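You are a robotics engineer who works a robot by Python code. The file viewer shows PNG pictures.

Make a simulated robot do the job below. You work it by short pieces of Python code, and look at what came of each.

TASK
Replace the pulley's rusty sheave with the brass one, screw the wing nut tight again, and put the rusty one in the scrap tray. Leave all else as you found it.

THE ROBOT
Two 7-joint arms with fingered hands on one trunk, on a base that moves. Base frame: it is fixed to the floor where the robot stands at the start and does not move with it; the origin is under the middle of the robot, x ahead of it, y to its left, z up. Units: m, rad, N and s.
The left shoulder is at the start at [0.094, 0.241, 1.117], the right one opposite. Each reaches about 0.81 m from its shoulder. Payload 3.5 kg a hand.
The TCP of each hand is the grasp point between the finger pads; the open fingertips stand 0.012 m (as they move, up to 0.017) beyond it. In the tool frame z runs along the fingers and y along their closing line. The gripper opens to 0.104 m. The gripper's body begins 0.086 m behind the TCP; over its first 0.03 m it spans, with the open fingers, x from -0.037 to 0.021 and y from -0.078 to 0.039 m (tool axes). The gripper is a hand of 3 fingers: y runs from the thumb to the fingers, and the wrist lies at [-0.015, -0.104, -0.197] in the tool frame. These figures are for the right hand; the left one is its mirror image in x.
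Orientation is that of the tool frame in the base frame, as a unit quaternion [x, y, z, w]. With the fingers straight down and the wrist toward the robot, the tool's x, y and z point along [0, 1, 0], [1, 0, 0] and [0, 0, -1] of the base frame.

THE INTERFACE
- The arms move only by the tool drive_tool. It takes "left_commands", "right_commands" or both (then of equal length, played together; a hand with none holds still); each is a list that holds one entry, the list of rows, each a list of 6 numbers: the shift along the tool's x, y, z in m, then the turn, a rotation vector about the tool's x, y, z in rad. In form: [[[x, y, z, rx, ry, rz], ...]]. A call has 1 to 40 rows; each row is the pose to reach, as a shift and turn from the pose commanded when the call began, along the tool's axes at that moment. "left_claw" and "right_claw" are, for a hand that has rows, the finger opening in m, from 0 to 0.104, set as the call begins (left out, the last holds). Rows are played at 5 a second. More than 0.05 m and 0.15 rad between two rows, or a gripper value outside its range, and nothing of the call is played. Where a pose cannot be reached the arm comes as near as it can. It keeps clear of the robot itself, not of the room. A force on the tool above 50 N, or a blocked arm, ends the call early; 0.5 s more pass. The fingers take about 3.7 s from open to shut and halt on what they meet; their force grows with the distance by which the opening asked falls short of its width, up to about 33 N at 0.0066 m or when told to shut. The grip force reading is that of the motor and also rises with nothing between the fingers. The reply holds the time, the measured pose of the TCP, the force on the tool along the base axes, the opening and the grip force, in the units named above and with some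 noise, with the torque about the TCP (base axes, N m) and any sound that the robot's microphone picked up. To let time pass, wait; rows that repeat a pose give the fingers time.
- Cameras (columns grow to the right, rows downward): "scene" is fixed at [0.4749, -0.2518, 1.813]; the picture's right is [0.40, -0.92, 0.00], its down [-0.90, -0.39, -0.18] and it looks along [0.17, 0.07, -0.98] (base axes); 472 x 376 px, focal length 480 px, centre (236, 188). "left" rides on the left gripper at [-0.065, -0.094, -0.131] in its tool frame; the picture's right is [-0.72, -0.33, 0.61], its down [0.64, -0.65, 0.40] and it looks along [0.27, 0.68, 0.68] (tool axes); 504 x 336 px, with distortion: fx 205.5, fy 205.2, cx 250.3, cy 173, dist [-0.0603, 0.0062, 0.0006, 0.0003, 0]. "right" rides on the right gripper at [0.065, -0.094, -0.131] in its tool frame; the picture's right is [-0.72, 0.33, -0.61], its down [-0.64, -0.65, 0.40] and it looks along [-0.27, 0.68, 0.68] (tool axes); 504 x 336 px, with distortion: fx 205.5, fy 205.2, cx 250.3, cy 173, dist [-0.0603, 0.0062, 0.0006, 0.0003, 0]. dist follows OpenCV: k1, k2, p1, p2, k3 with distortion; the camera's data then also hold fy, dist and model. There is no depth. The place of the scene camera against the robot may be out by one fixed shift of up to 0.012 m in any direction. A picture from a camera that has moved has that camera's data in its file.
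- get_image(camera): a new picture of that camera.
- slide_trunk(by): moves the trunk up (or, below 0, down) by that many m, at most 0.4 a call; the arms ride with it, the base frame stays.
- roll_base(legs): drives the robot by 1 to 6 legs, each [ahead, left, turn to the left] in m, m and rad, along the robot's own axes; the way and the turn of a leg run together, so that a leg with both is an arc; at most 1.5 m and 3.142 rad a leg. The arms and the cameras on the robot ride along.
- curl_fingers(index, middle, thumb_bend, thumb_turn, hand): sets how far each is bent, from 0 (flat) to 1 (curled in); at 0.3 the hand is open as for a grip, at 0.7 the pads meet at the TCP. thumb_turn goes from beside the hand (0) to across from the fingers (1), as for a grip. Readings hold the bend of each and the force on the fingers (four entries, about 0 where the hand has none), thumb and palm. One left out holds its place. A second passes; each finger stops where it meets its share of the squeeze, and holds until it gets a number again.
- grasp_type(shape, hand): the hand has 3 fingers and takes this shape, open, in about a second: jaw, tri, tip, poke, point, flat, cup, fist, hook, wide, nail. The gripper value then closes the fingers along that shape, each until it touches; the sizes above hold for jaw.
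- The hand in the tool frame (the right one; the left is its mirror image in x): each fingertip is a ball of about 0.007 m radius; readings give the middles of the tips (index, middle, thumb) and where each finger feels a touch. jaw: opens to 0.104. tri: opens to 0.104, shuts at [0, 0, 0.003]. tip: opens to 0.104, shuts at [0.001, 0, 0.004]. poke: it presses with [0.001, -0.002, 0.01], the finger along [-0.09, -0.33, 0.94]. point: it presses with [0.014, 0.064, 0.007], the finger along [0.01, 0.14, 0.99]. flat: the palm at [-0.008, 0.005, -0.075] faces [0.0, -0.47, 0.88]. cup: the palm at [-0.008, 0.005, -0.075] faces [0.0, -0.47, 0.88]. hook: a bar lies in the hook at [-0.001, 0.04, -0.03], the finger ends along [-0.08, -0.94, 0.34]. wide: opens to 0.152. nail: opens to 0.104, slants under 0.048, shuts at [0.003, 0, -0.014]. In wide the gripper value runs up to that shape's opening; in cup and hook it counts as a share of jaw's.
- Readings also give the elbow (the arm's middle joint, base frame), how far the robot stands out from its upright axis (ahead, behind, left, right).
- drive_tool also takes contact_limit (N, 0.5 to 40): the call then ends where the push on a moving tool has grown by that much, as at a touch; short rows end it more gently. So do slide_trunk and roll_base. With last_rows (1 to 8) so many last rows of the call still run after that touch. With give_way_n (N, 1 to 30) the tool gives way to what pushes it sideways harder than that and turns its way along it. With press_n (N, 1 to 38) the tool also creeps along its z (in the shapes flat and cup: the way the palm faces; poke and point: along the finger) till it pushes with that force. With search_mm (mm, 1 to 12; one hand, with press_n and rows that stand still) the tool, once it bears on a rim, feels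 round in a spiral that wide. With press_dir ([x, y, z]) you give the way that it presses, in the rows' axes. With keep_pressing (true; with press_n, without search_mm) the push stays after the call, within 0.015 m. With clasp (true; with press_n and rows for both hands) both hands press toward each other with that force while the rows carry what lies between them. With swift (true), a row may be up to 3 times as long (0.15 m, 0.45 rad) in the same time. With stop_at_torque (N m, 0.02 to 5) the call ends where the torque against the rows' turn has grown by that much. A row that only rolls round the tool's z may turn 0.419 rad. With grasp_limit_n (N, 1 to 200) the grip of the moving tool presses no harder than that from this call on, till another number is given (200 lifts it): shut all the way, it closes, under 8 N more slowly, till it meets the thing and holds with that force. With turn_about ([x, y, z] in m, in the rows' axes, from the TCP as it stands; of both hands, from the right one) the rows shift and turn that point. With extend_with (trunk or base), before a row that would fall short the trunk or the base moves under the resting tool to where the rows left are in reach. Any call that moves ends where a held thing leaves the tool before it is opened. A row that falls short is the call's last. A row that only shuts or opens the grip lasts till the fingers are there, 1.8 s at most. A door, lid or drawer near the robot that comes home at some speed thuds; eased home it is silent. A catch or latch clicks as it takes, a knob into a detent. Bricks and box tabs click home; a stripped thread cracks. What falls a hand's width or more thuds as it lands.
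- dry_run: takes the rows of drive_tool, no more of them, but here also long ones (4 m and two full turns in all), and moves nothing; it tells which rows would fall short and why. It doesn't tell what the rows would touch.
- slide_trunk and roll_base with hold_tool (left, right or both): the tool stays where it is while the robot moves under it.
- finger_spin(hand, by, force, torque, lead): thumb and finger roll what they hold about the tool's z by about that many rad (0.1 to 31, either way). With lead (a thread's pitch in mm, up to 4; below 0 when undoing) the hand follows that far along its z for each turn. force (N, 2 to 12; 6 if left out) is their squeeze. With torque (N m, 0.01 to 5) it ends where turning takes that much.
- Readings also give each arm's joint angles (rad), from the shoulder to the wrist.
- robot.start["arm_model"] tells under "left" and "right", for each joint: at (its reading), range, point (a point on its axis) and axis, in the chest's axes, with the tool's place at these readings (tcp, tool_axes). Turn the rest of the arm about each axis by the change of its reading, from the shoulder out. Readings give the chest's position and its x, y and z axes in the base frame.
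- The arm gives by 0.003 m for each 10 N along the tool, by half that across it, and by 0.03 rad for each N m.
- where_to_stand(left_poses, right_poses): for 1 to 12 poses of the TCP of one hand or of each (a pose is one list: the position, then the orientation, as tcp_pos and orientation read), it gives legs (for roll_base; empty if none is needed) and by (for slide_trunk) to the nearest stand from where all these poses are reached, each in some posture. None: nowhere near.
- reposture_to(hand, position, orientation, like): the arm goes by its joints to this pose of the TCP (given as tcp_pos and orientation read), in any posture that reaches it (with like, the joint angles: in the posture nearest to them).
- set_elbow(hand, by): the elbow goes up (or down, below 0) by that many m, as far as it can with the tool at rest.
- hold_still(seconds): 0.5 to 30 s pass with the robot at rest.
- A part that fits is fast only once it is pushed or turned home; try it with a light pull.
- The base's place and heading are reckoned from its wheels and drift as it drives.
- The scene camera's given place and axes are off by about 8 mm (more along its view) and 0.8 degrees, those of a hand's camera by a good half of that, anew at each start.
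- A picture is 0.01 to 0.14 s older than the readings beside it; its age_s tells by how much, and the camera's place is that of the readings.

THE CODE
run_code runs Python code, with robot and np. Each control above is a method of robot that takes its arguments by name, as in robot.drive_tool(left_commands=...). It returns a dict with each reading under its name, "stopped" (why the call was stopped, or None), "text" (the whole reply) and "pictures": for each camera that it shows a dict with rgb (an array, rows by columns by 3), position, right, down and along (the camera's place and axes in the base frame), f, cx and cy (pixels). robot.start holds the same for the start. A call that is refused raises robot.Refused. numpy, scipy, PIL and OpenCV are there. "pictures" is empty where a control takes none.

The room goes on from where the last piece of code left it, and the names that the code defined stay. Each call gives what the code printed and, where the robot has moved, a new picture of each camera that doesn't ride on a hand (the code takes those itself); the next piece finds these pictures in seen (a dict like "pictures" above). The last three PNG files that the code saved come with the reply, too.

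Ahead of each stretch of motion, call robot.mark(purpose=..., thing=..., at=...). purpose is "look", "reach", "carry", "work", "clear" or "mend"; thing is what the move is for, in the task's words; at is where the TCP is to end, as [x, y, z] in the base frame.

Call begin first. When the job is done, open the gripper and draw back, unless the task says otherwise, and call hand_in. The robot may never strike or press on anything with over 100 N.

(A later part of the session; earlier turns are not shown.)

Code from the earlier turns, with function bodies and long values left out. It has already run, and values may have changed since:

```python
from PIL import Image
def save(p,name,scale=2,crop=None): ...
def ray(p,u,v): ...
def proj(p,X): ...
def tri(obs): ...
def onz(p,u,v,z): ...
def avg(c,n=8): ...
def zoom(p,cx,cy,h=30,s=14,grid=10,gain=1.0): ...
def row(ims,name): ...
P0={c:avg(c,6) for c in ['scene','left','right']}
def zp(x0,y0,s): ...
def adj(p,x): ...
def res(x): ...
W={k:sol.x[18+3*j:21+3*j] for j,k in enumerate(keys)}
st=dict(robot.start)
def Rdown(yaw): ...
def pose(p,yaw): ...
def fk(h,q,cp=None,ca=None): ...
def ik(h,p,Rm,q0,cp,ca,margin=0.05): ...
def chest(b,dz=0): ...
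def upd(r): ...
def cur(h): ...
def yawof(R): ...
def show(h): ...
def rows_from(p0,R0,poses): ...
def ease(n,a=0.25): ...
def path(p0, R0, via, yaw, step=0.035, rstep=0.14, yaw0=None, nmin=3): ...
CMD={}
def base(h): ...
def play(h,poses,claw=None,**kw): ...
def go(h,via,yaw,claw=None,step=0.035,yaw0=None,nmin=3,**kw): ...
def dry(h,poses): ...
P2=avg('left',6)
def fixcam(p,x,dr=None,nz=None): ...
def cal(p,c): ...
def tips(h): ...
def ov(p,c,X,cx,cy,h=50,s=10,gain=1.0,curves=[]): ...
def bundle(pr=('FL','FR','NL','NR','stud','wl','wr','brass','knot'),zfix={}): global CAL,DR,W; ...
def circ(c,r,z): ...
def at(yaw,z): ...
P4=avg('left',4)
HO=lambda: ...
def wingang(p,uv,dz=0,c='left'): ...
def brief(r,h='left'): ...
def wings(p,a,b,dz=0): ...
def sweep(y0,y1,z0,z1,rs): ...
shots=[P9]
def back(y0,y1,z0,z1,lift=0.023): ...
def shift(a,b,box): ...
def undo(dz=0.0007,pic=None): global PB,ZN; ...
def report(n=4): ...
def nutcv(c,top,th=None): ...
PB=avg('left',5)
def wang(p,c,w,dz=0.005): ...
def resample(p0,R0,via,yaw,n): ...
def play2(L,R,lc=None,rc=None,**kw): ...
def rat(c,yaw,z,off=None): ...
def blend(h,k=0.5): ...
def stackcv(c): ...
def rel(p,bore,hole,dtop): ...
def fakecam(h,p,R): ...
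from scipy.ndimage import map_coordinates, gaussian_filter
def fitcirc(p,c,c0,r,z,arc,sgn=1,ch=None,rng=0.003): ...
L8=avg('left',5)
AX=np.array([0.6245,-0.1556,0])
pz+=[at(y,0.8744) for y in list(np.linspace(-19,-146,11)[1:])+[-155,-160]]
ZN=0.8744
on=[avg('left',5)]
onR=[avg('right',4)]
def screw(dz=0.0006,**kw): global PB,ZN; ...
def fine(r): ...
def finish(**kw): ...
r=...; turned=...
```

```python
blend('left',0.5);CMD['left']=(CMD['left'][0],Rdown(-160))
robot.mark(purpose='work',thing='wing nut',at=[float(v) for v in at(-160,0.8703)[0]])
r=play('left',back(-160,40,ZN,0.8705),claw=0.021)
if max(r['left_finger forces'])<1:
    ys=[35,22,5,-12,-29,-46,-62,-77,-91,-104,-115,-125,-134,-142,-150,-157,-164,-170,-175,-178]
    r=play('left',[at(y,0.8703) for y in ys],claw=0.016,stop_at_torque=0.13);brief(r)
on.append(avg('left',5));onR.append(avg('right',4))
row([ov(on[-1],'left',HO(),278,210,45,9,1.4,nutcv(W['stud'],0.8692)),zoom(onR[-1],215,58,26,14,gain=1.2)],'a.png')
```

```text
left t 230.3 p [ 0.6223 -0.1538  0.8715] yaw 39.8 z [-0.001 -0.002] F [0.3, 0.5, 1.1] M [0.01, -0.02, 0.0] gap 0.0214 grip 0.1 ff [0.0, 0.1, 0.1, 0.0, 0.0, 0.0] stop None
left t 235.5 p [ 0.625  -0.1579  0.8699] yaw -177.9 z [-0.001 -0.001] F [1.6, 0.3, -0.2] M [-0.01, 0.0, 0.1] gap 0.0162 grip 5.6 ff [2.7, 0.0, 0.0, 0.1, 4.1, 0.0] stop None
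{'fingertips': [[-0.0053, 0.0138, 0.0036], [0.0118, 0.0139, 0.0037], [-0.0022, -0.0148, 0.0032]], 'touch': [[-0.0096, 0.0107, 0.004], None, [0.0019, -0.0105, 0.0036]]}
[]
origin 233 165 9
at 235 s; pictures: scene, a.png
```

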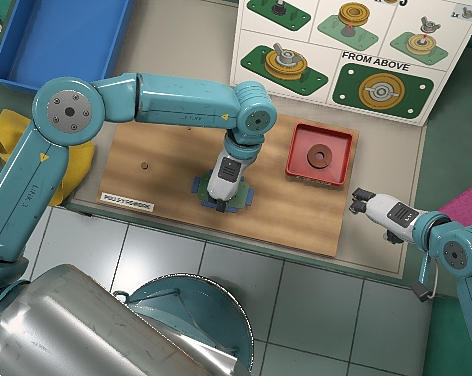

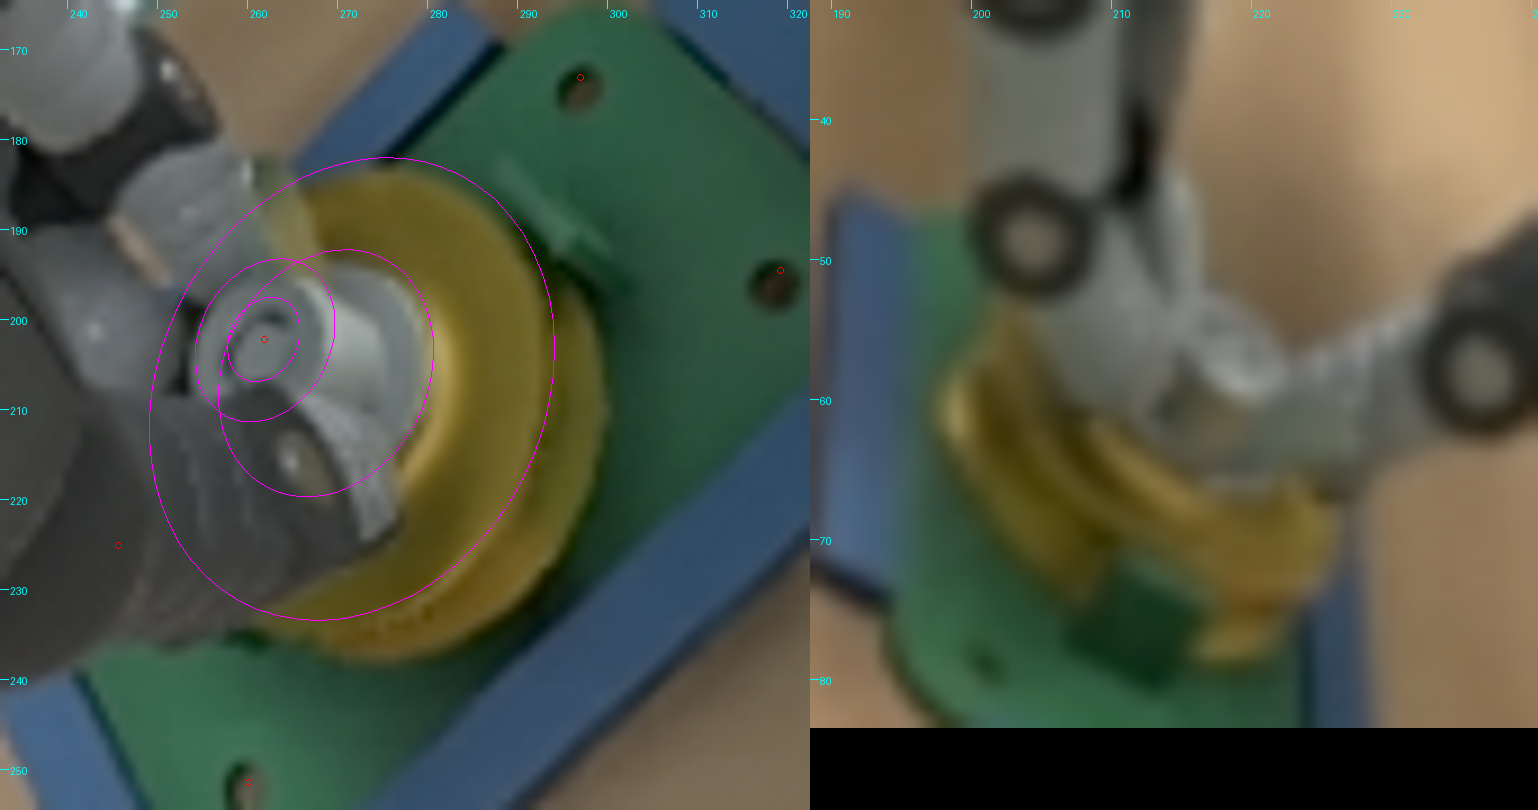

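```python
print(wang(on[-1],zp(233,165,9)(260,351),zp(233,165,9)(246,174),0.0))
robot.mark(purpose='clear',thing='wing nut',at=[0.62,0.17,1.0])
r=play('left',[at(-176,0.8705),at(-170,0.876),at(-162,0.887),at(-154,0.902)],claw=0.03)
pr_,Rr=rat(AX,50,0.902,np.array([0.001,0,0]))
robot.mark(purpose='reach',thing='wing nut',at=[float(pr_[0]),float(pr_[1]),0.871])
r=upd(robot.curl_fingers(hand='right',index=0.55,middle=0.62,thumb_bend=0.62,thumb_turn=0.89));brief(r,'right')
blend('right',0.5)
LP=resample(*CMD['left'],[[0.625,-0.13,0.99],[0.62,0.17,1.0]],-45,18);LP+=[LP[-1]]*2
RP=[CMD['right']]*4+resample(*CMD['right'],[pr_+[0,-0.03,0.06],pr_],50,16)
d=robot.dry_run(left_commands=[rows_from(*base('left'),LP)],right_commands=[rows_from(*base('right'),RP)])['text'];print(d)
if d.startswith('every'):
    r=play2(LP,RP,lc=0.104);brief(r,'right');print(r['right_bend'])
    R15=avg('right',6);L9=avg('left',5)
    u=proj(cal(L9,'left'),W['stud'])[0]
    row([ov(R15,'right',np.vstack([HO(),tips('right')]),228,215,45,9,1.1,nutcv(W['stud'],0.869)),ov(L9,'left',[],u[0],u[1],30,13,1.2)],'a.png')
```

```text
(np.float64(143.4), np.float64(0.0158))
left t 236.8 p [ 0.6253 -0.1589  0.9023] yaw -153.9 z [-0.001 -0.002] F [-0.4, 0.3, -0.2] M [0.0, 0.0, 0.01] gap 0.0288 grip 0.1 ff [0.0, 0.1, 0.1, 0.1, 0.0, 0.0] stop None
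{'mean force': [-0.11, -0.12, 0.05], 'fingertips': [[0.0059, 0.0267, 0.0038], [-0.0112, 0.0198, 0.0039], [0.0139, -0.0205, 0.0043]]}
[]
every row is in reach
left fingertips at the last pose, as now bent (base frame): [[0.631, 0.15, 0.996], [0.643, 0.162, 0.996], [0.603, 0.186, 0.997]]
right fingertips at the last pose, as now bent (base frame): [[0.638, -0.132, 0.897], [0.647, -0.148, 0.897], [0.601, -0.164, 0.897]]
left t 242.4 p [0.6202 0.1712 0.9989] yaw -45.0 z [-0.    -0.004] F [0.4, 0.0, 0.1] M [0.01, 0.0, -0.03] gap 0.0973 grip 0.0 ff [0.0, 0.0, 0.0, 0.1, 0.1, 0.1] stop None
right t 242.4 p [ 0.6249 -0.1568  0.9002] yaw 50.1 z [0. 0.] F [0.6, -0.6, -0.4] M [0.02, 0.02, 0.0] gap 0.033 grip 0.1 ff [0.1, 0.0, 0.1, 0.0, 0.0, 0.0] stop None
{'fingertips': [[0.0059, 0.0267, 0.0038], [-0.0114, 0.0171, 0.0046], [0.0139, -0.0205, 0.0043]]}
[]
[0.54, 0.62, 0.63, 0.93]
origin 183 170 9
origin 312 27 13
at 244 s; pictures: scene, a.png
```

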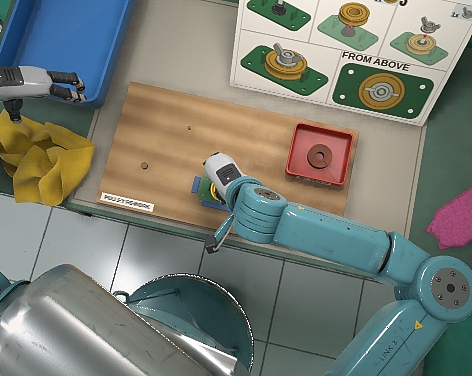

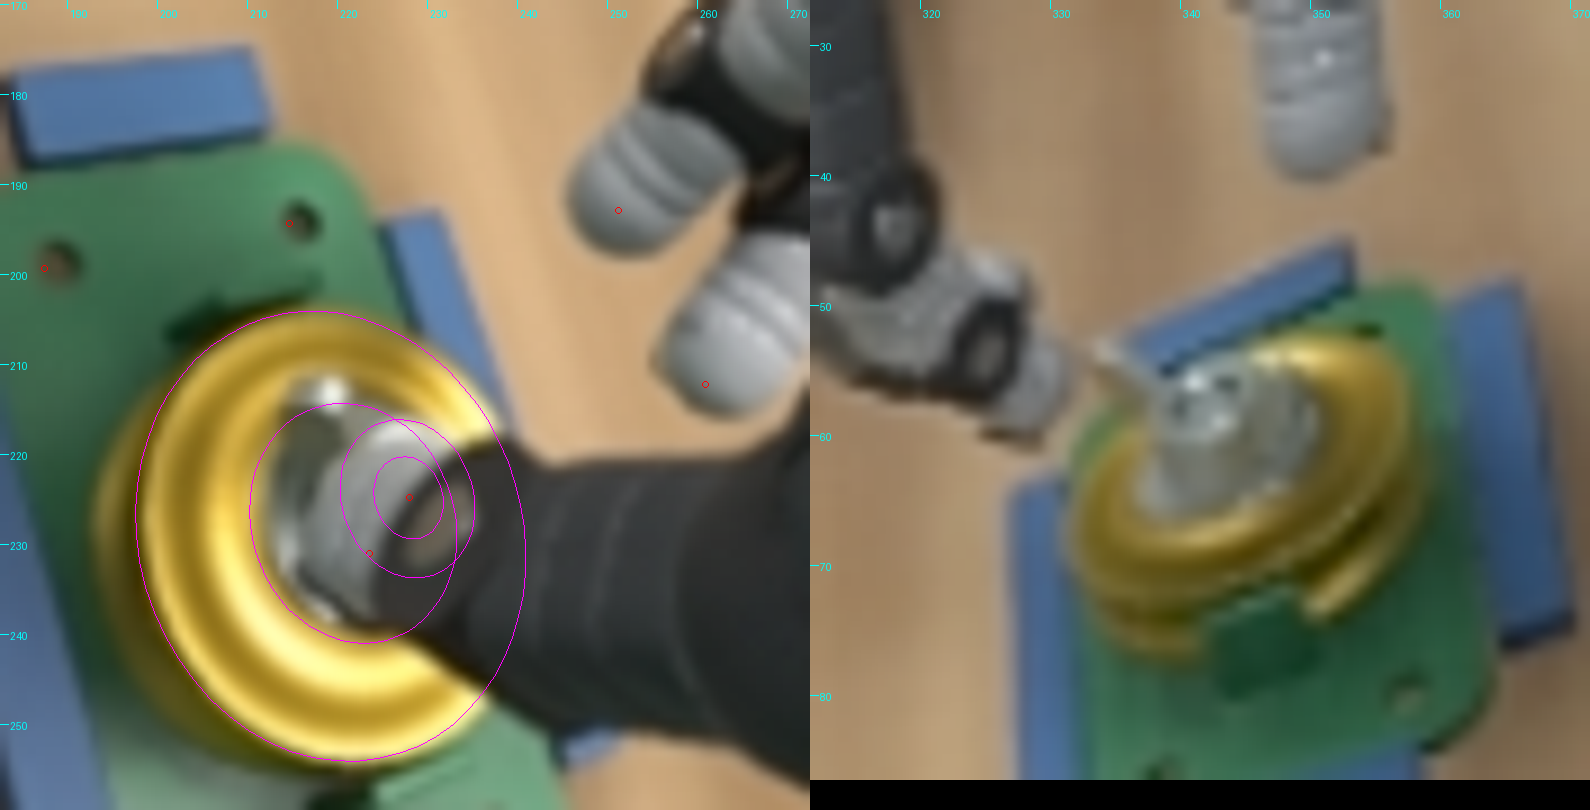

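```python
blend('right',0.5);TO=np.array([0.001,0.0005,0])
p0,_=CMD['right'];p1,R1_=rat(AX,48,0.8712,TO)
r=play('right',[(p0+(p1-p0)*u,Rdown(50-2*u)) for u in ease(6)],contact_limit=5,grasp_limit_n=18);brief(r,'right')
if r['stopped'] is None:
    robot.mark(purpose='work',thing='wing nut',at=[float(v) for v in p1])
    r=upd(robot.curl_fingers(hand='right',middle=0.69,thumb_bend=0.72));show('right');brief(r,'right');print(r['right_bend'])
R16=avg('right',5);L10=avg('left',5)
row([ov(R16,'right',np.vstack([HO(),tips('right')]),238,210,45,9,1.1,nutcv(W['stud'],0.869)),zoom(L10,342,57,30,13,gain=1.2)],'a.png')
```

```text
right t 247.6 p [ 0.6247 -0.1575  0.8723] yaw 48.1 z [-0.003 -0.001] F [0.1, -0.6, 0.0] M [-0.02, 0.02, 0.0] gap 0.033 grip 0.1 ff [0.0, 0.0, 0.1, 0.1, 0.0, 0.0] stop None
{'fingertips': [[0.0059, 0.0267, 0.0038], [-0.0114, 0.0171, 0.0046], [0.0139, -0.0205, 0.0043]]}
[]
right t 248.9 p [ 0.625  -0.1576  0.8724] yaw 47.9 z [0.008 0.003] F [-1.0, -0.5, 0.8] M [0.01, -0.01, 0.17] gap 0.0197 grip 6.0 ff [0.0, 5.6, 0.1, 0.1, 6.7, 0.0] stop None
{'mean force': [-0.33, -0.82, 0.25], 'fingertips': [[0.0059, 0.0267, 0.0038], [-0.0108, 0.0076, 0.0051], [0.0147, -0.0069, 0.0024]], 'touch': [None, [-0.0107, 0.0028, 0.0048], [0.0147, -0.0012, 0.0019]]}
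[]
[0.54, 0.69, 0.71, 0.94]
origin 193 165 9
at 250 s; pictures: scene, a.png
```

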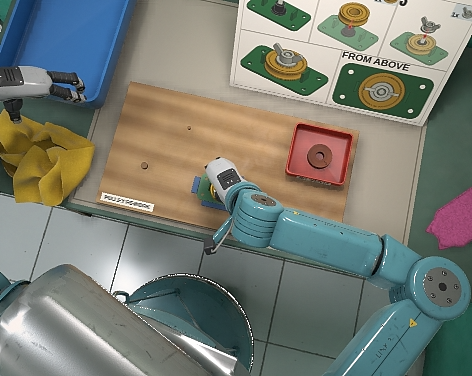

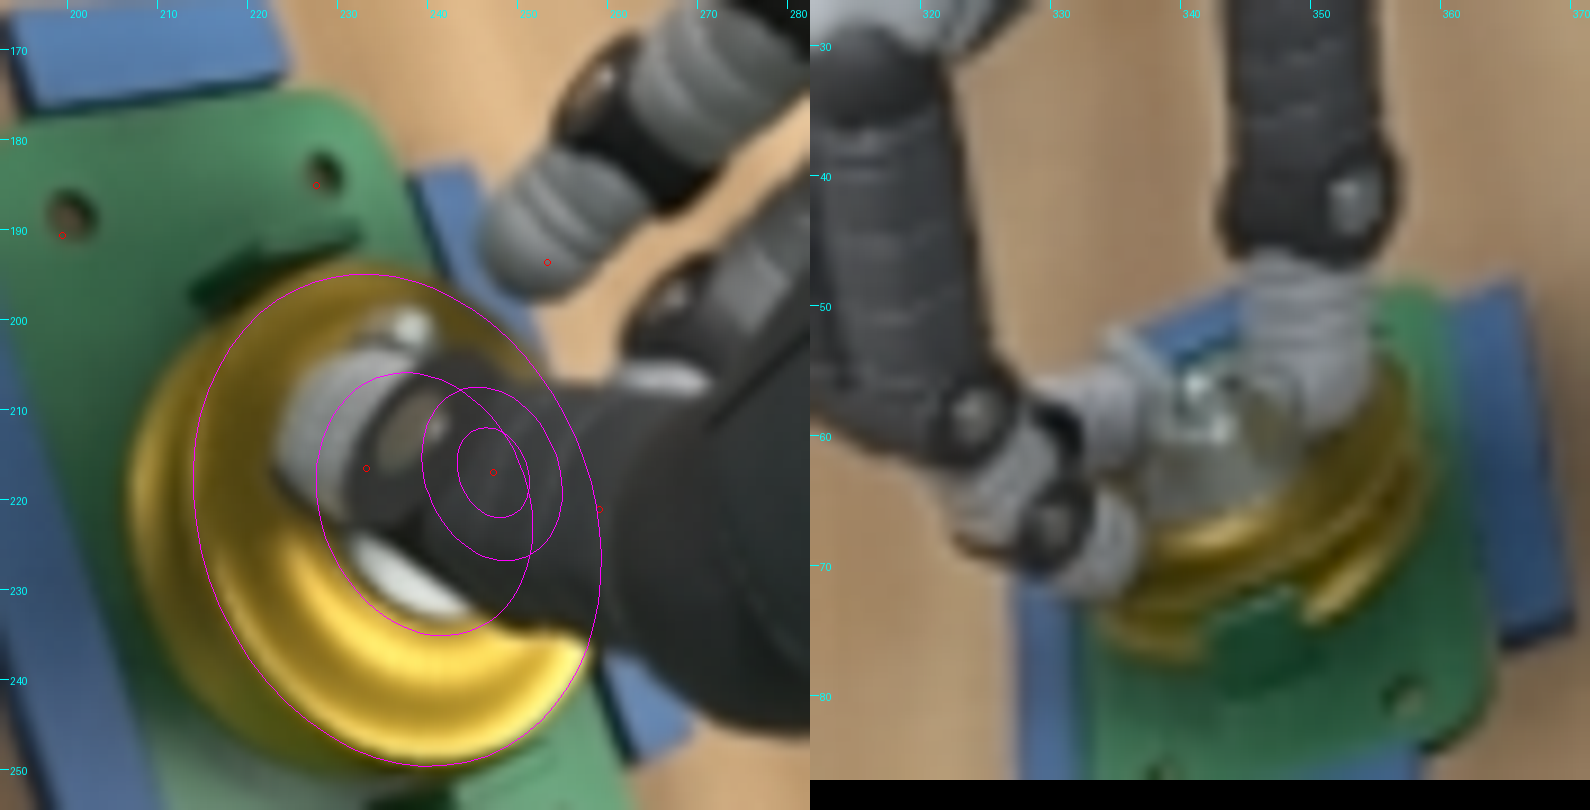

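```python
r=play('right',[rat(AX,y,0.871,TO) for y in np.arange(45.5,2,-2.5)],stop_at_torque=0.24);brief(r,'right');print(r['right_bend'])
R17=avg('right',5);L11=avg('left',5)
def theta_R():
    t=st['right_fingertips'];m,h=np.array(t[1][:2]),np.array(t[2][:2]);d=h-m
    b=np.degrees(np.arctan2(d[1],d[0])+np.arcsin(0.0135/np.linalg.norm(d)));return yawof(cur('right')[1])+90-b
print('wing angle',theta_R())
row([ov(R17,'right',np.vstack([HO(),tips('right')]),238,210,45,9,1.1,nutcv(W['stud'],0.869)),zoom(L11,342,57,30,13,gain=1.2)],'a.png')
```

```text
right t 256.9 p [ 0.6251 -0.1571  0.8722] yaw 10.9 z [ 0.002 -0.001] F [-0.7, -2.3, 0.1] M [0.0, 0.03, 0.35] gap 0.0244 grip 10.2 ff [0.1, 8.6, 0.1, 0.1, 11.1, 0.1] stop stopped in row 17 (right hand): the torque grew by the amount asked; the commanded pose is now the measured one
{'fingertips': [[0.0059, 0.0267, 0.0038], [-0.0122, 0.0122, 0.0053], [0.0159, -0.0115, 0.0033]], 'touch': [None, [-0.0122, 0.0087, 0.0035], [0.0182, -0.0063, 0.0024]]}
['stopped in row 17 (right hand): the torque grew by the amount asked; the commanded pose is now the measured one']
[0.54, 0.65, 0.68, 0.92]
wing angle 119.47195758216672
origin 193 165 9
at 258 s; pictures: scene, a.png
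```

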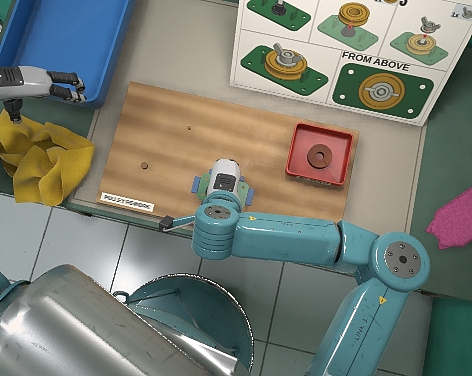

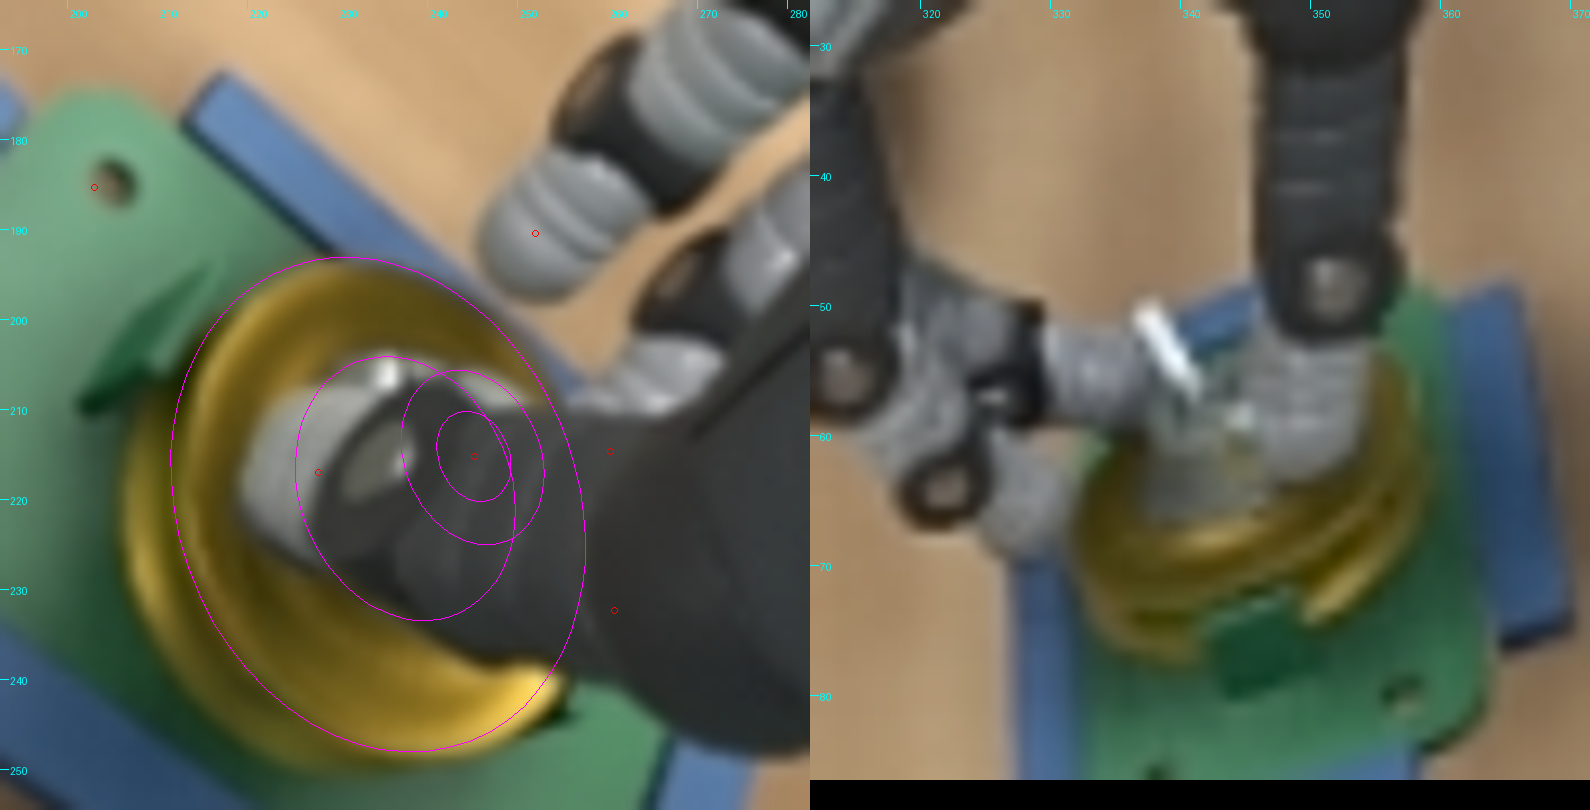

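```python
p0,Rm=cur('right');y0=yawof(Rm);CMD['right']=(p0,Rdown(y0))
TO=np.array([0.0018,0.0003,0]);c=p0+Rdown(y0).apply(TO)
r=play('right',[rat(c+np.array([0,-0.001,0])*k/6,y0-1.4*k,p0[2]-0.0001*k,TO) for k in range(1,7)],stop_at_torque=0.1);brief(r,'right');print('wing angle',theta_R())
R18=avg('right',5);L12=avg('left',5)
print(shift(L11,L12,(335,48,343,57)))
row([zoom(R18,238,210,40,8),zoom(L11,342,57,20,12,gain=1.2),zoom(L12,342,57,20,12,gain=1.2)],'a.png')
```

```text
right t 262.4 p [ 0.6214 -0.16    0.8713] yaw 2.1 z [-0.006 -0.003] F [-6.9, -6.7, 2.4] M [0.11, 0.09, 0.24] gap 0.0231 grip 8.9 ff [0.0, 6.9, 0.1, 0.0, 10.6, 0.0] stop None
{'fingertips': [[0.0059, 0.0267, 0.0038], [-0.0113, 0.0106, 0.0049], [0.0171, -0.0095, 0.0021]], 'touch': [None, [-0.0092, 0.0132, 0.001], [0.0196, -0.0054, 0.0022]]}
[]
wing angle 104.56468810109995
[-1.26  0.21]
at 264 s; pictures: scene, a.png
```

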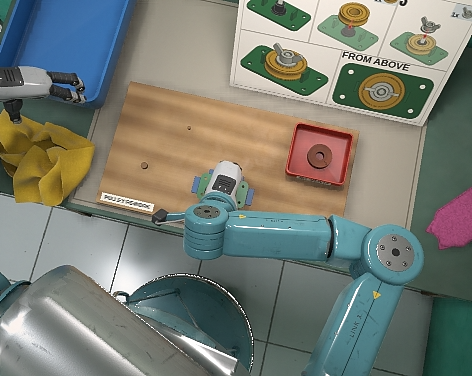

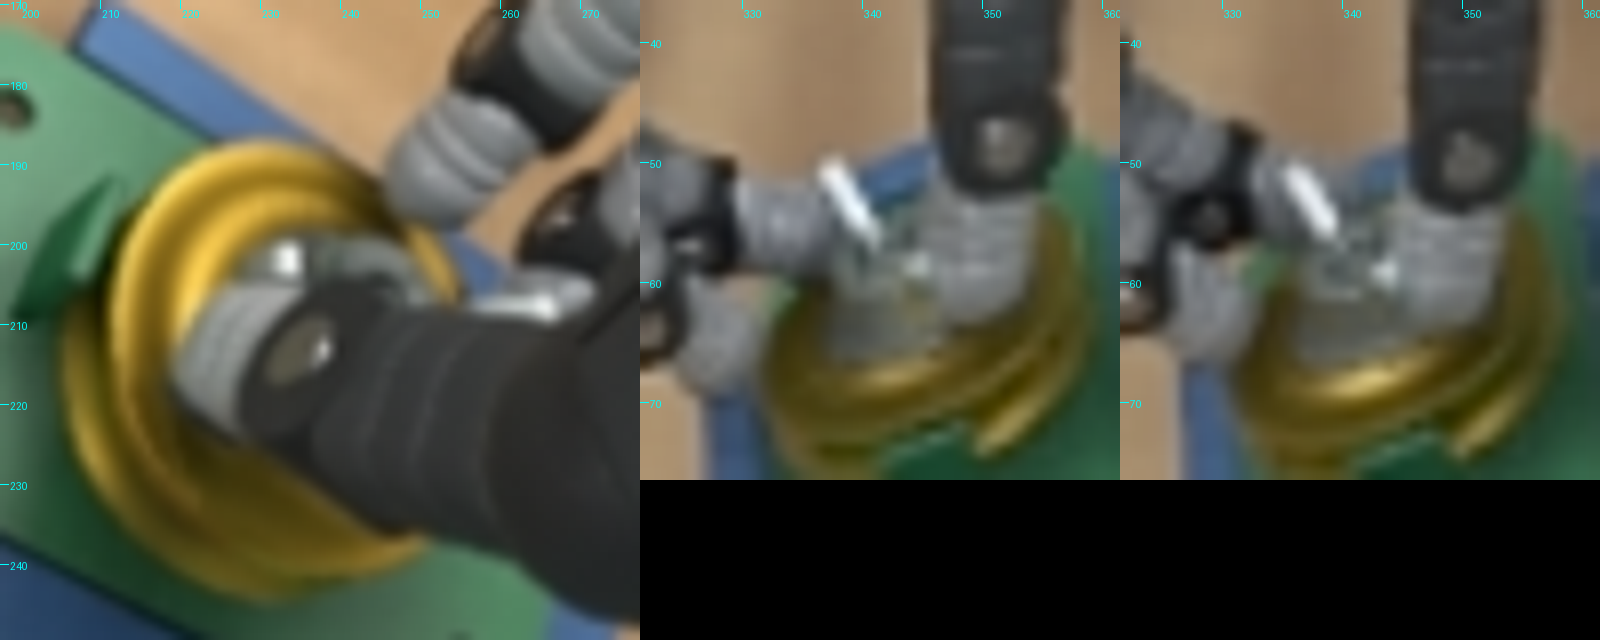

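```python
endp=np.array([0.60,-0.42,1.02])
robot.mark(purpose='clear',thing='wing nut',at=[float(v) for v in endp])
p0,R0=CMD['right'];y0=yawof(R0)
r=play('right',[(p0,Rdown(y0+2)),(p0,Rdown(y0+6)),(p0+[0,0,0.001],Rdown(y0+10)),(p0+[0,0,0.006],Rdown(y0+13)),(p0+[0,0,0.017],Rdown(y0+15)),(p0+[0,0,0.032],Rdown(y0+17))],claw=0.104);brief(r,'right')
R19=avg('right',6)
if r['stopped'] is None and max(r['right_finger forces'])<1:
    r=go('right',[p0+[0,-0.02,0.12],endp],45);brief(r,'right')
sc=avg('scene',6);L13=avg('left',6);R20=avg('right',6)
ov(R19,'right',HO(),228,218,50,9,1.1,nutcv(W['stud'],0.869)).save('a.png')
row([zoom(P0['scene'],222,190,35,8),zoom(sc,222,190,35,8),zoom(L13,345,65,28,10,gain=1.2)],'b.png')
row([Image.fromarray(p['rgb']).resize((826,658),Image.LANCZOS) for p in(P0['scene'],sc)],'c.png')
```

```text
right t 265.6 p [ 0.6243 -0.1574  0.9019] yaw 18.8 z [-0.     0.003] F [-0.3, -0.1, -0.1] M [0.01, 0.0, -0.01] gap 0.0966 grip 0.2 ff [0.0, 0.0, 0.0, 0.0, 0.0, 0.1] stop None
{'fingertips': [[0.0058, 0.0582, 0.0033], [-0.0105, 0.058, 0.0041], [-0.0001, -0.058, 0.001]]}
[]
right t 269.4 p [ 0.5961 -0.4193  1.0198] yaw 44.2 z [-0.004  0.002] F [0.6, 0.0, -0.6] M [0.02, 0.02, 0.01] gap 0.0967 grip 0.0 ff [0.0, 0.0, 0.0, 0.0, 0.1, 0.0] stop None
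{'fingertips': [[0.0058, 0.0582, 0.0033], [-0.0117, 0.059, 0.004], [0.0003, -0.0587, 0.0011]]}
[]
origin 178 168 9
at 272 s; pictures: scene, a.png, b.png, c.png
```

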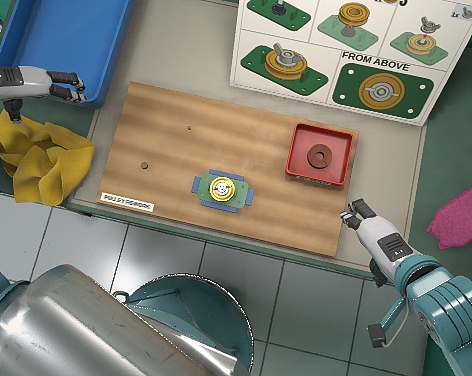

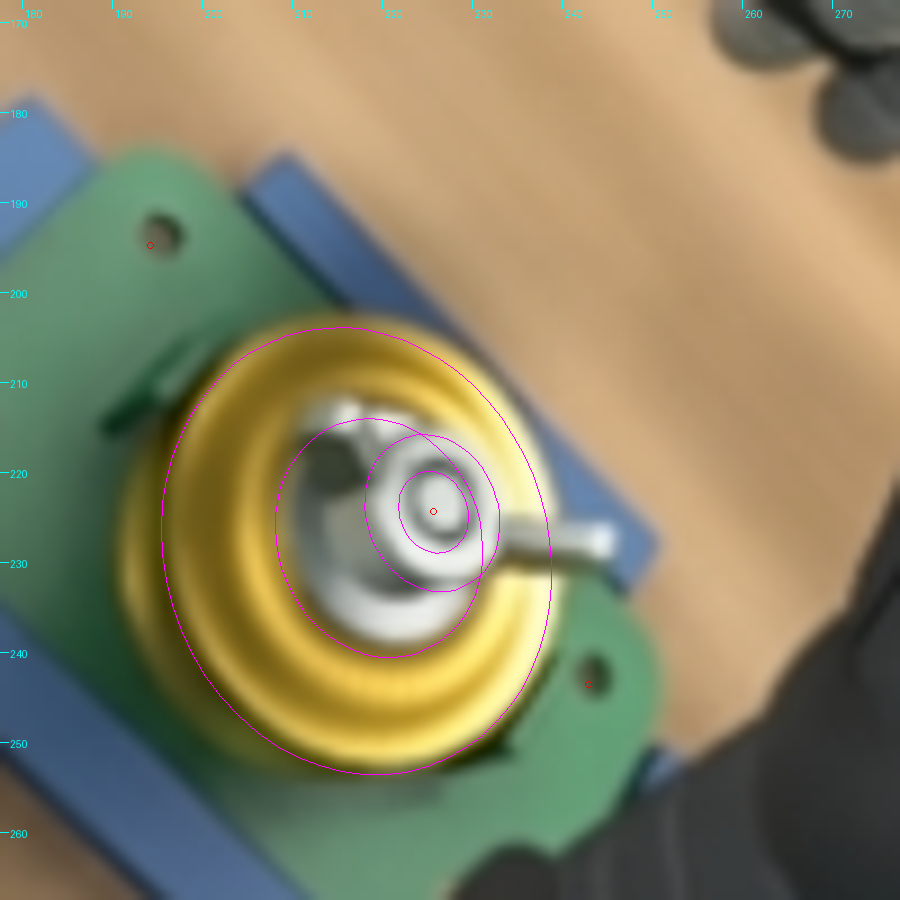

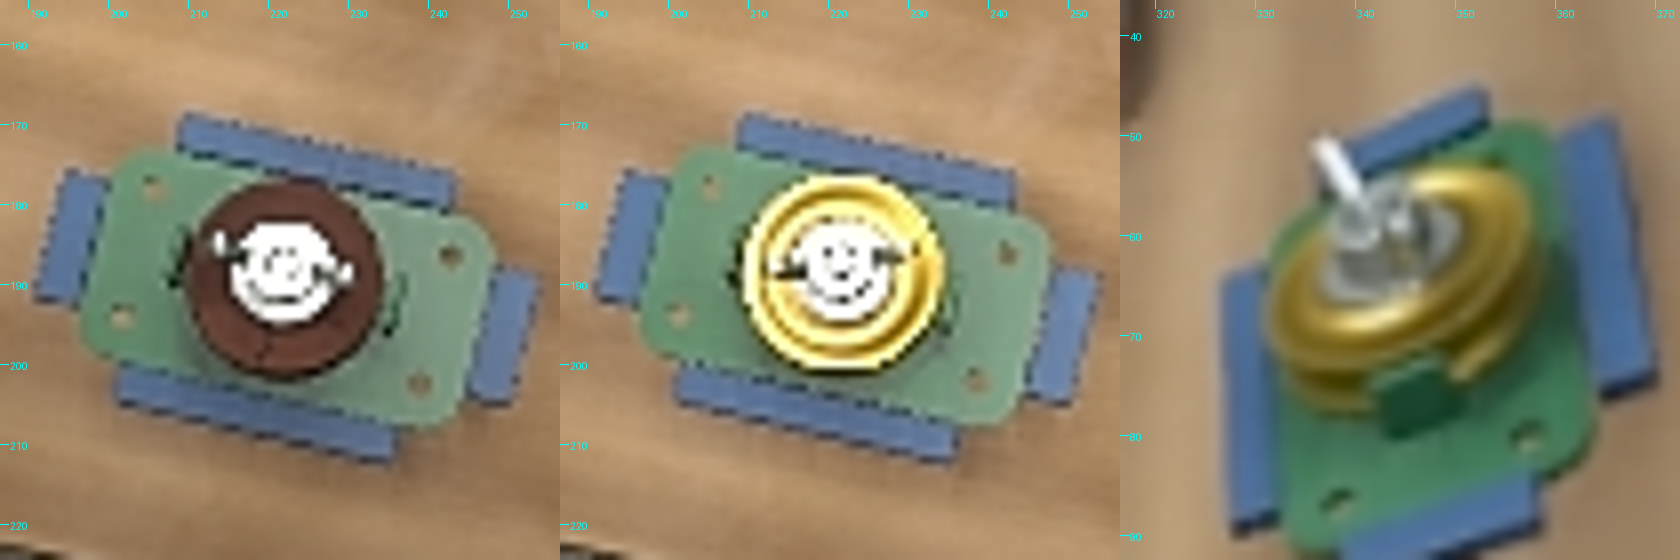

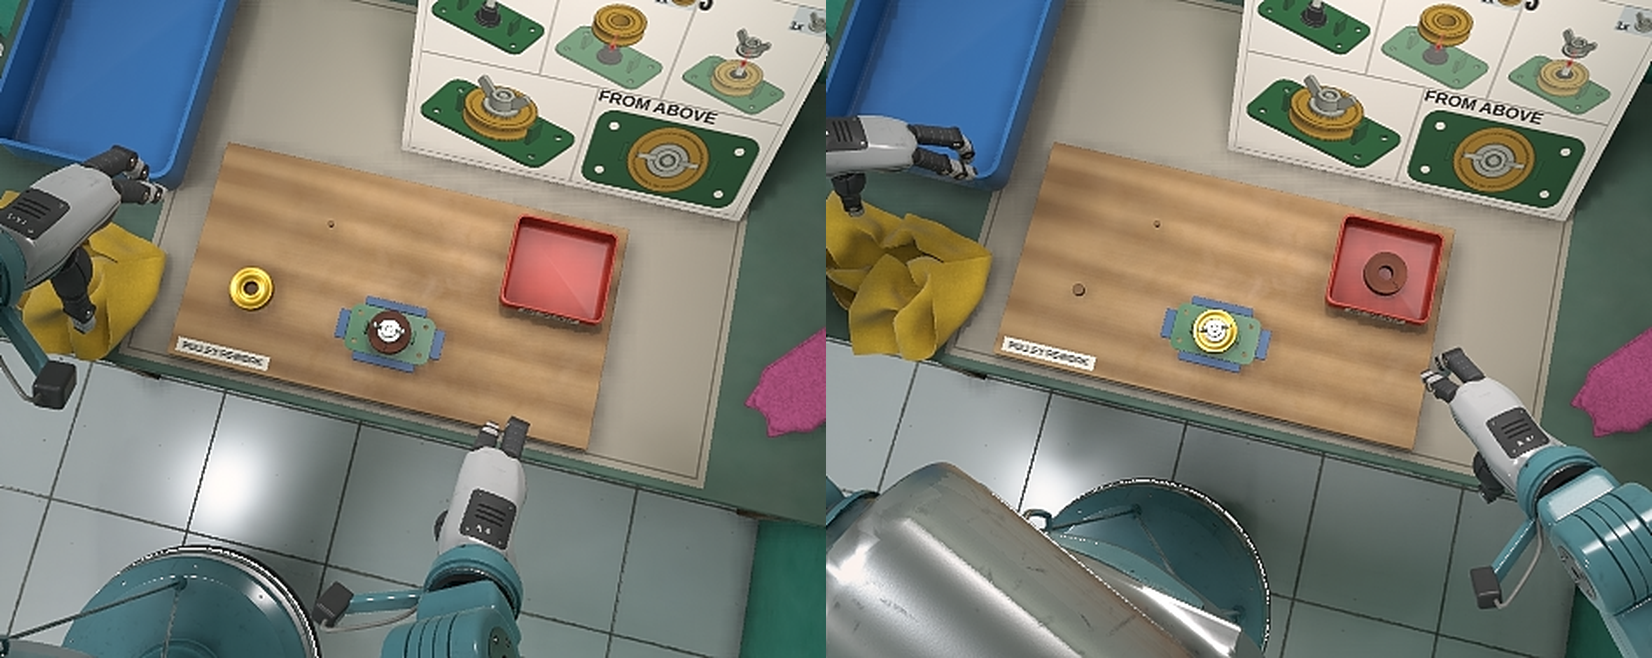

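```python
Z=zp(178,168,9);q=cal(R19,'right')
A,B_=[onz(q,*Z(*u),W['wl'][2]) for u in [(346,412),(601,540)]];C=onz(q,*Z(438,501),W['stud'][2])
d=A-B_;print('wing angle',np.degrees(np.arctan2(d[1],d[0])),'span',np.linalg.norm(d))
o,v=ray(q,*Z(438,501));m=((A+B_)/2-C)[:2];print('nut height vs start, mm',1000*(m@v[:2])/(v[:2]@v[:2])*-v[2])
print('wing shift since torque stop',shift(L11,L13,(335,48,343,57)))
```

```text
wing angle 119.98019950411025 span 0.03244556926384152
nut height vs start, mm 0.8598311077120425
wing shift since torque stop [-0.42  0.4 ]
at 272 s; pictures: none, as the robot has not moved
```

```python
def flush(p,c,uv):
    q=cal(p,c);C=onz(q,*uv,0.869);g=np.arange(-0.011,0.011,0.00005);xx,yy=np.meshgrid(g,g)
    o,v=ray(q,*uv);a=np.append(v[:2]/np.linalg.norm(v[:2]),0);b=np.cross([0,0,1],a)
    U=proj(q,C+xx.reshape(-1,1)*a+yy.reshape(-1,1)*b)
    I=map_coordinates(p['rgb'].astype(float)[...,2],U.T[::-1],order=3).reshape(xx.shape)
    m=np.hypot(xx,yy)<0.008;lo,hi=I[m].min(),I[m].max()
    return Image.fromarray((np.clip((I-lo)/(hi-lo),0,1)*255).astype(np.uint8)).convert('RGB')
row([flush(P4,'left',zp(217,165,10)(391,411)),flush(P2,'left',zp(252,185,10)(522,342)),flush(R19,'right',Z(438,501)),flush(shots[0],'left',zp(230,177,11)(272,360))],'a.png')
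```

```text
at 272 s; pictures: a.png
```

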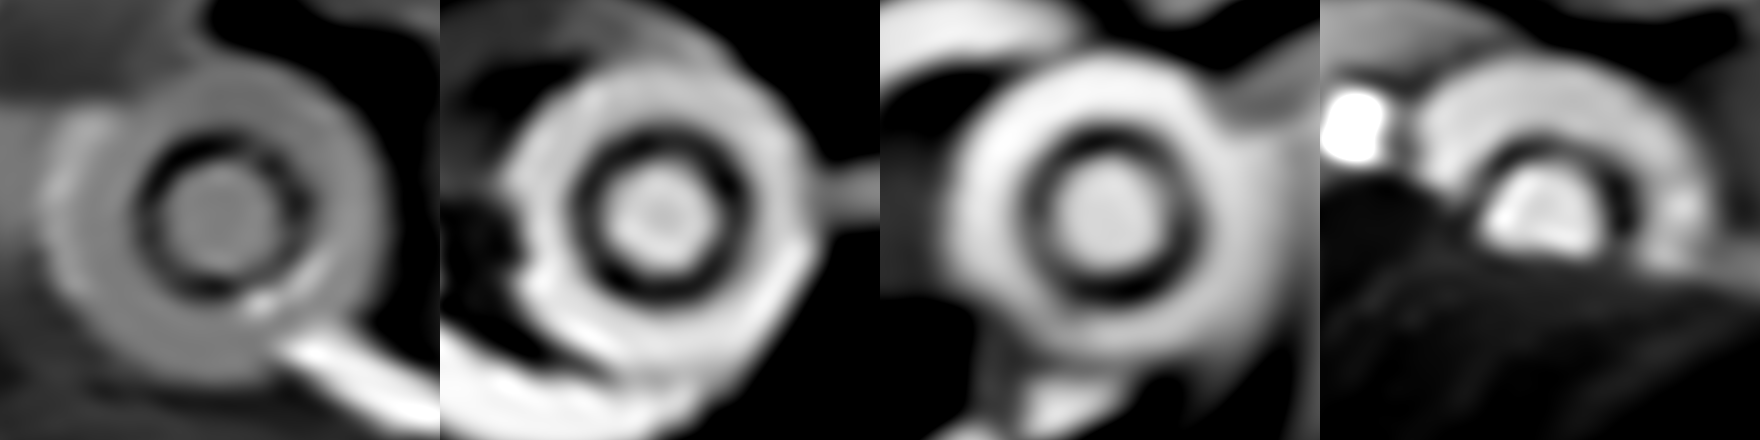

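Request:
hand_in()

```text
Handed in.
```

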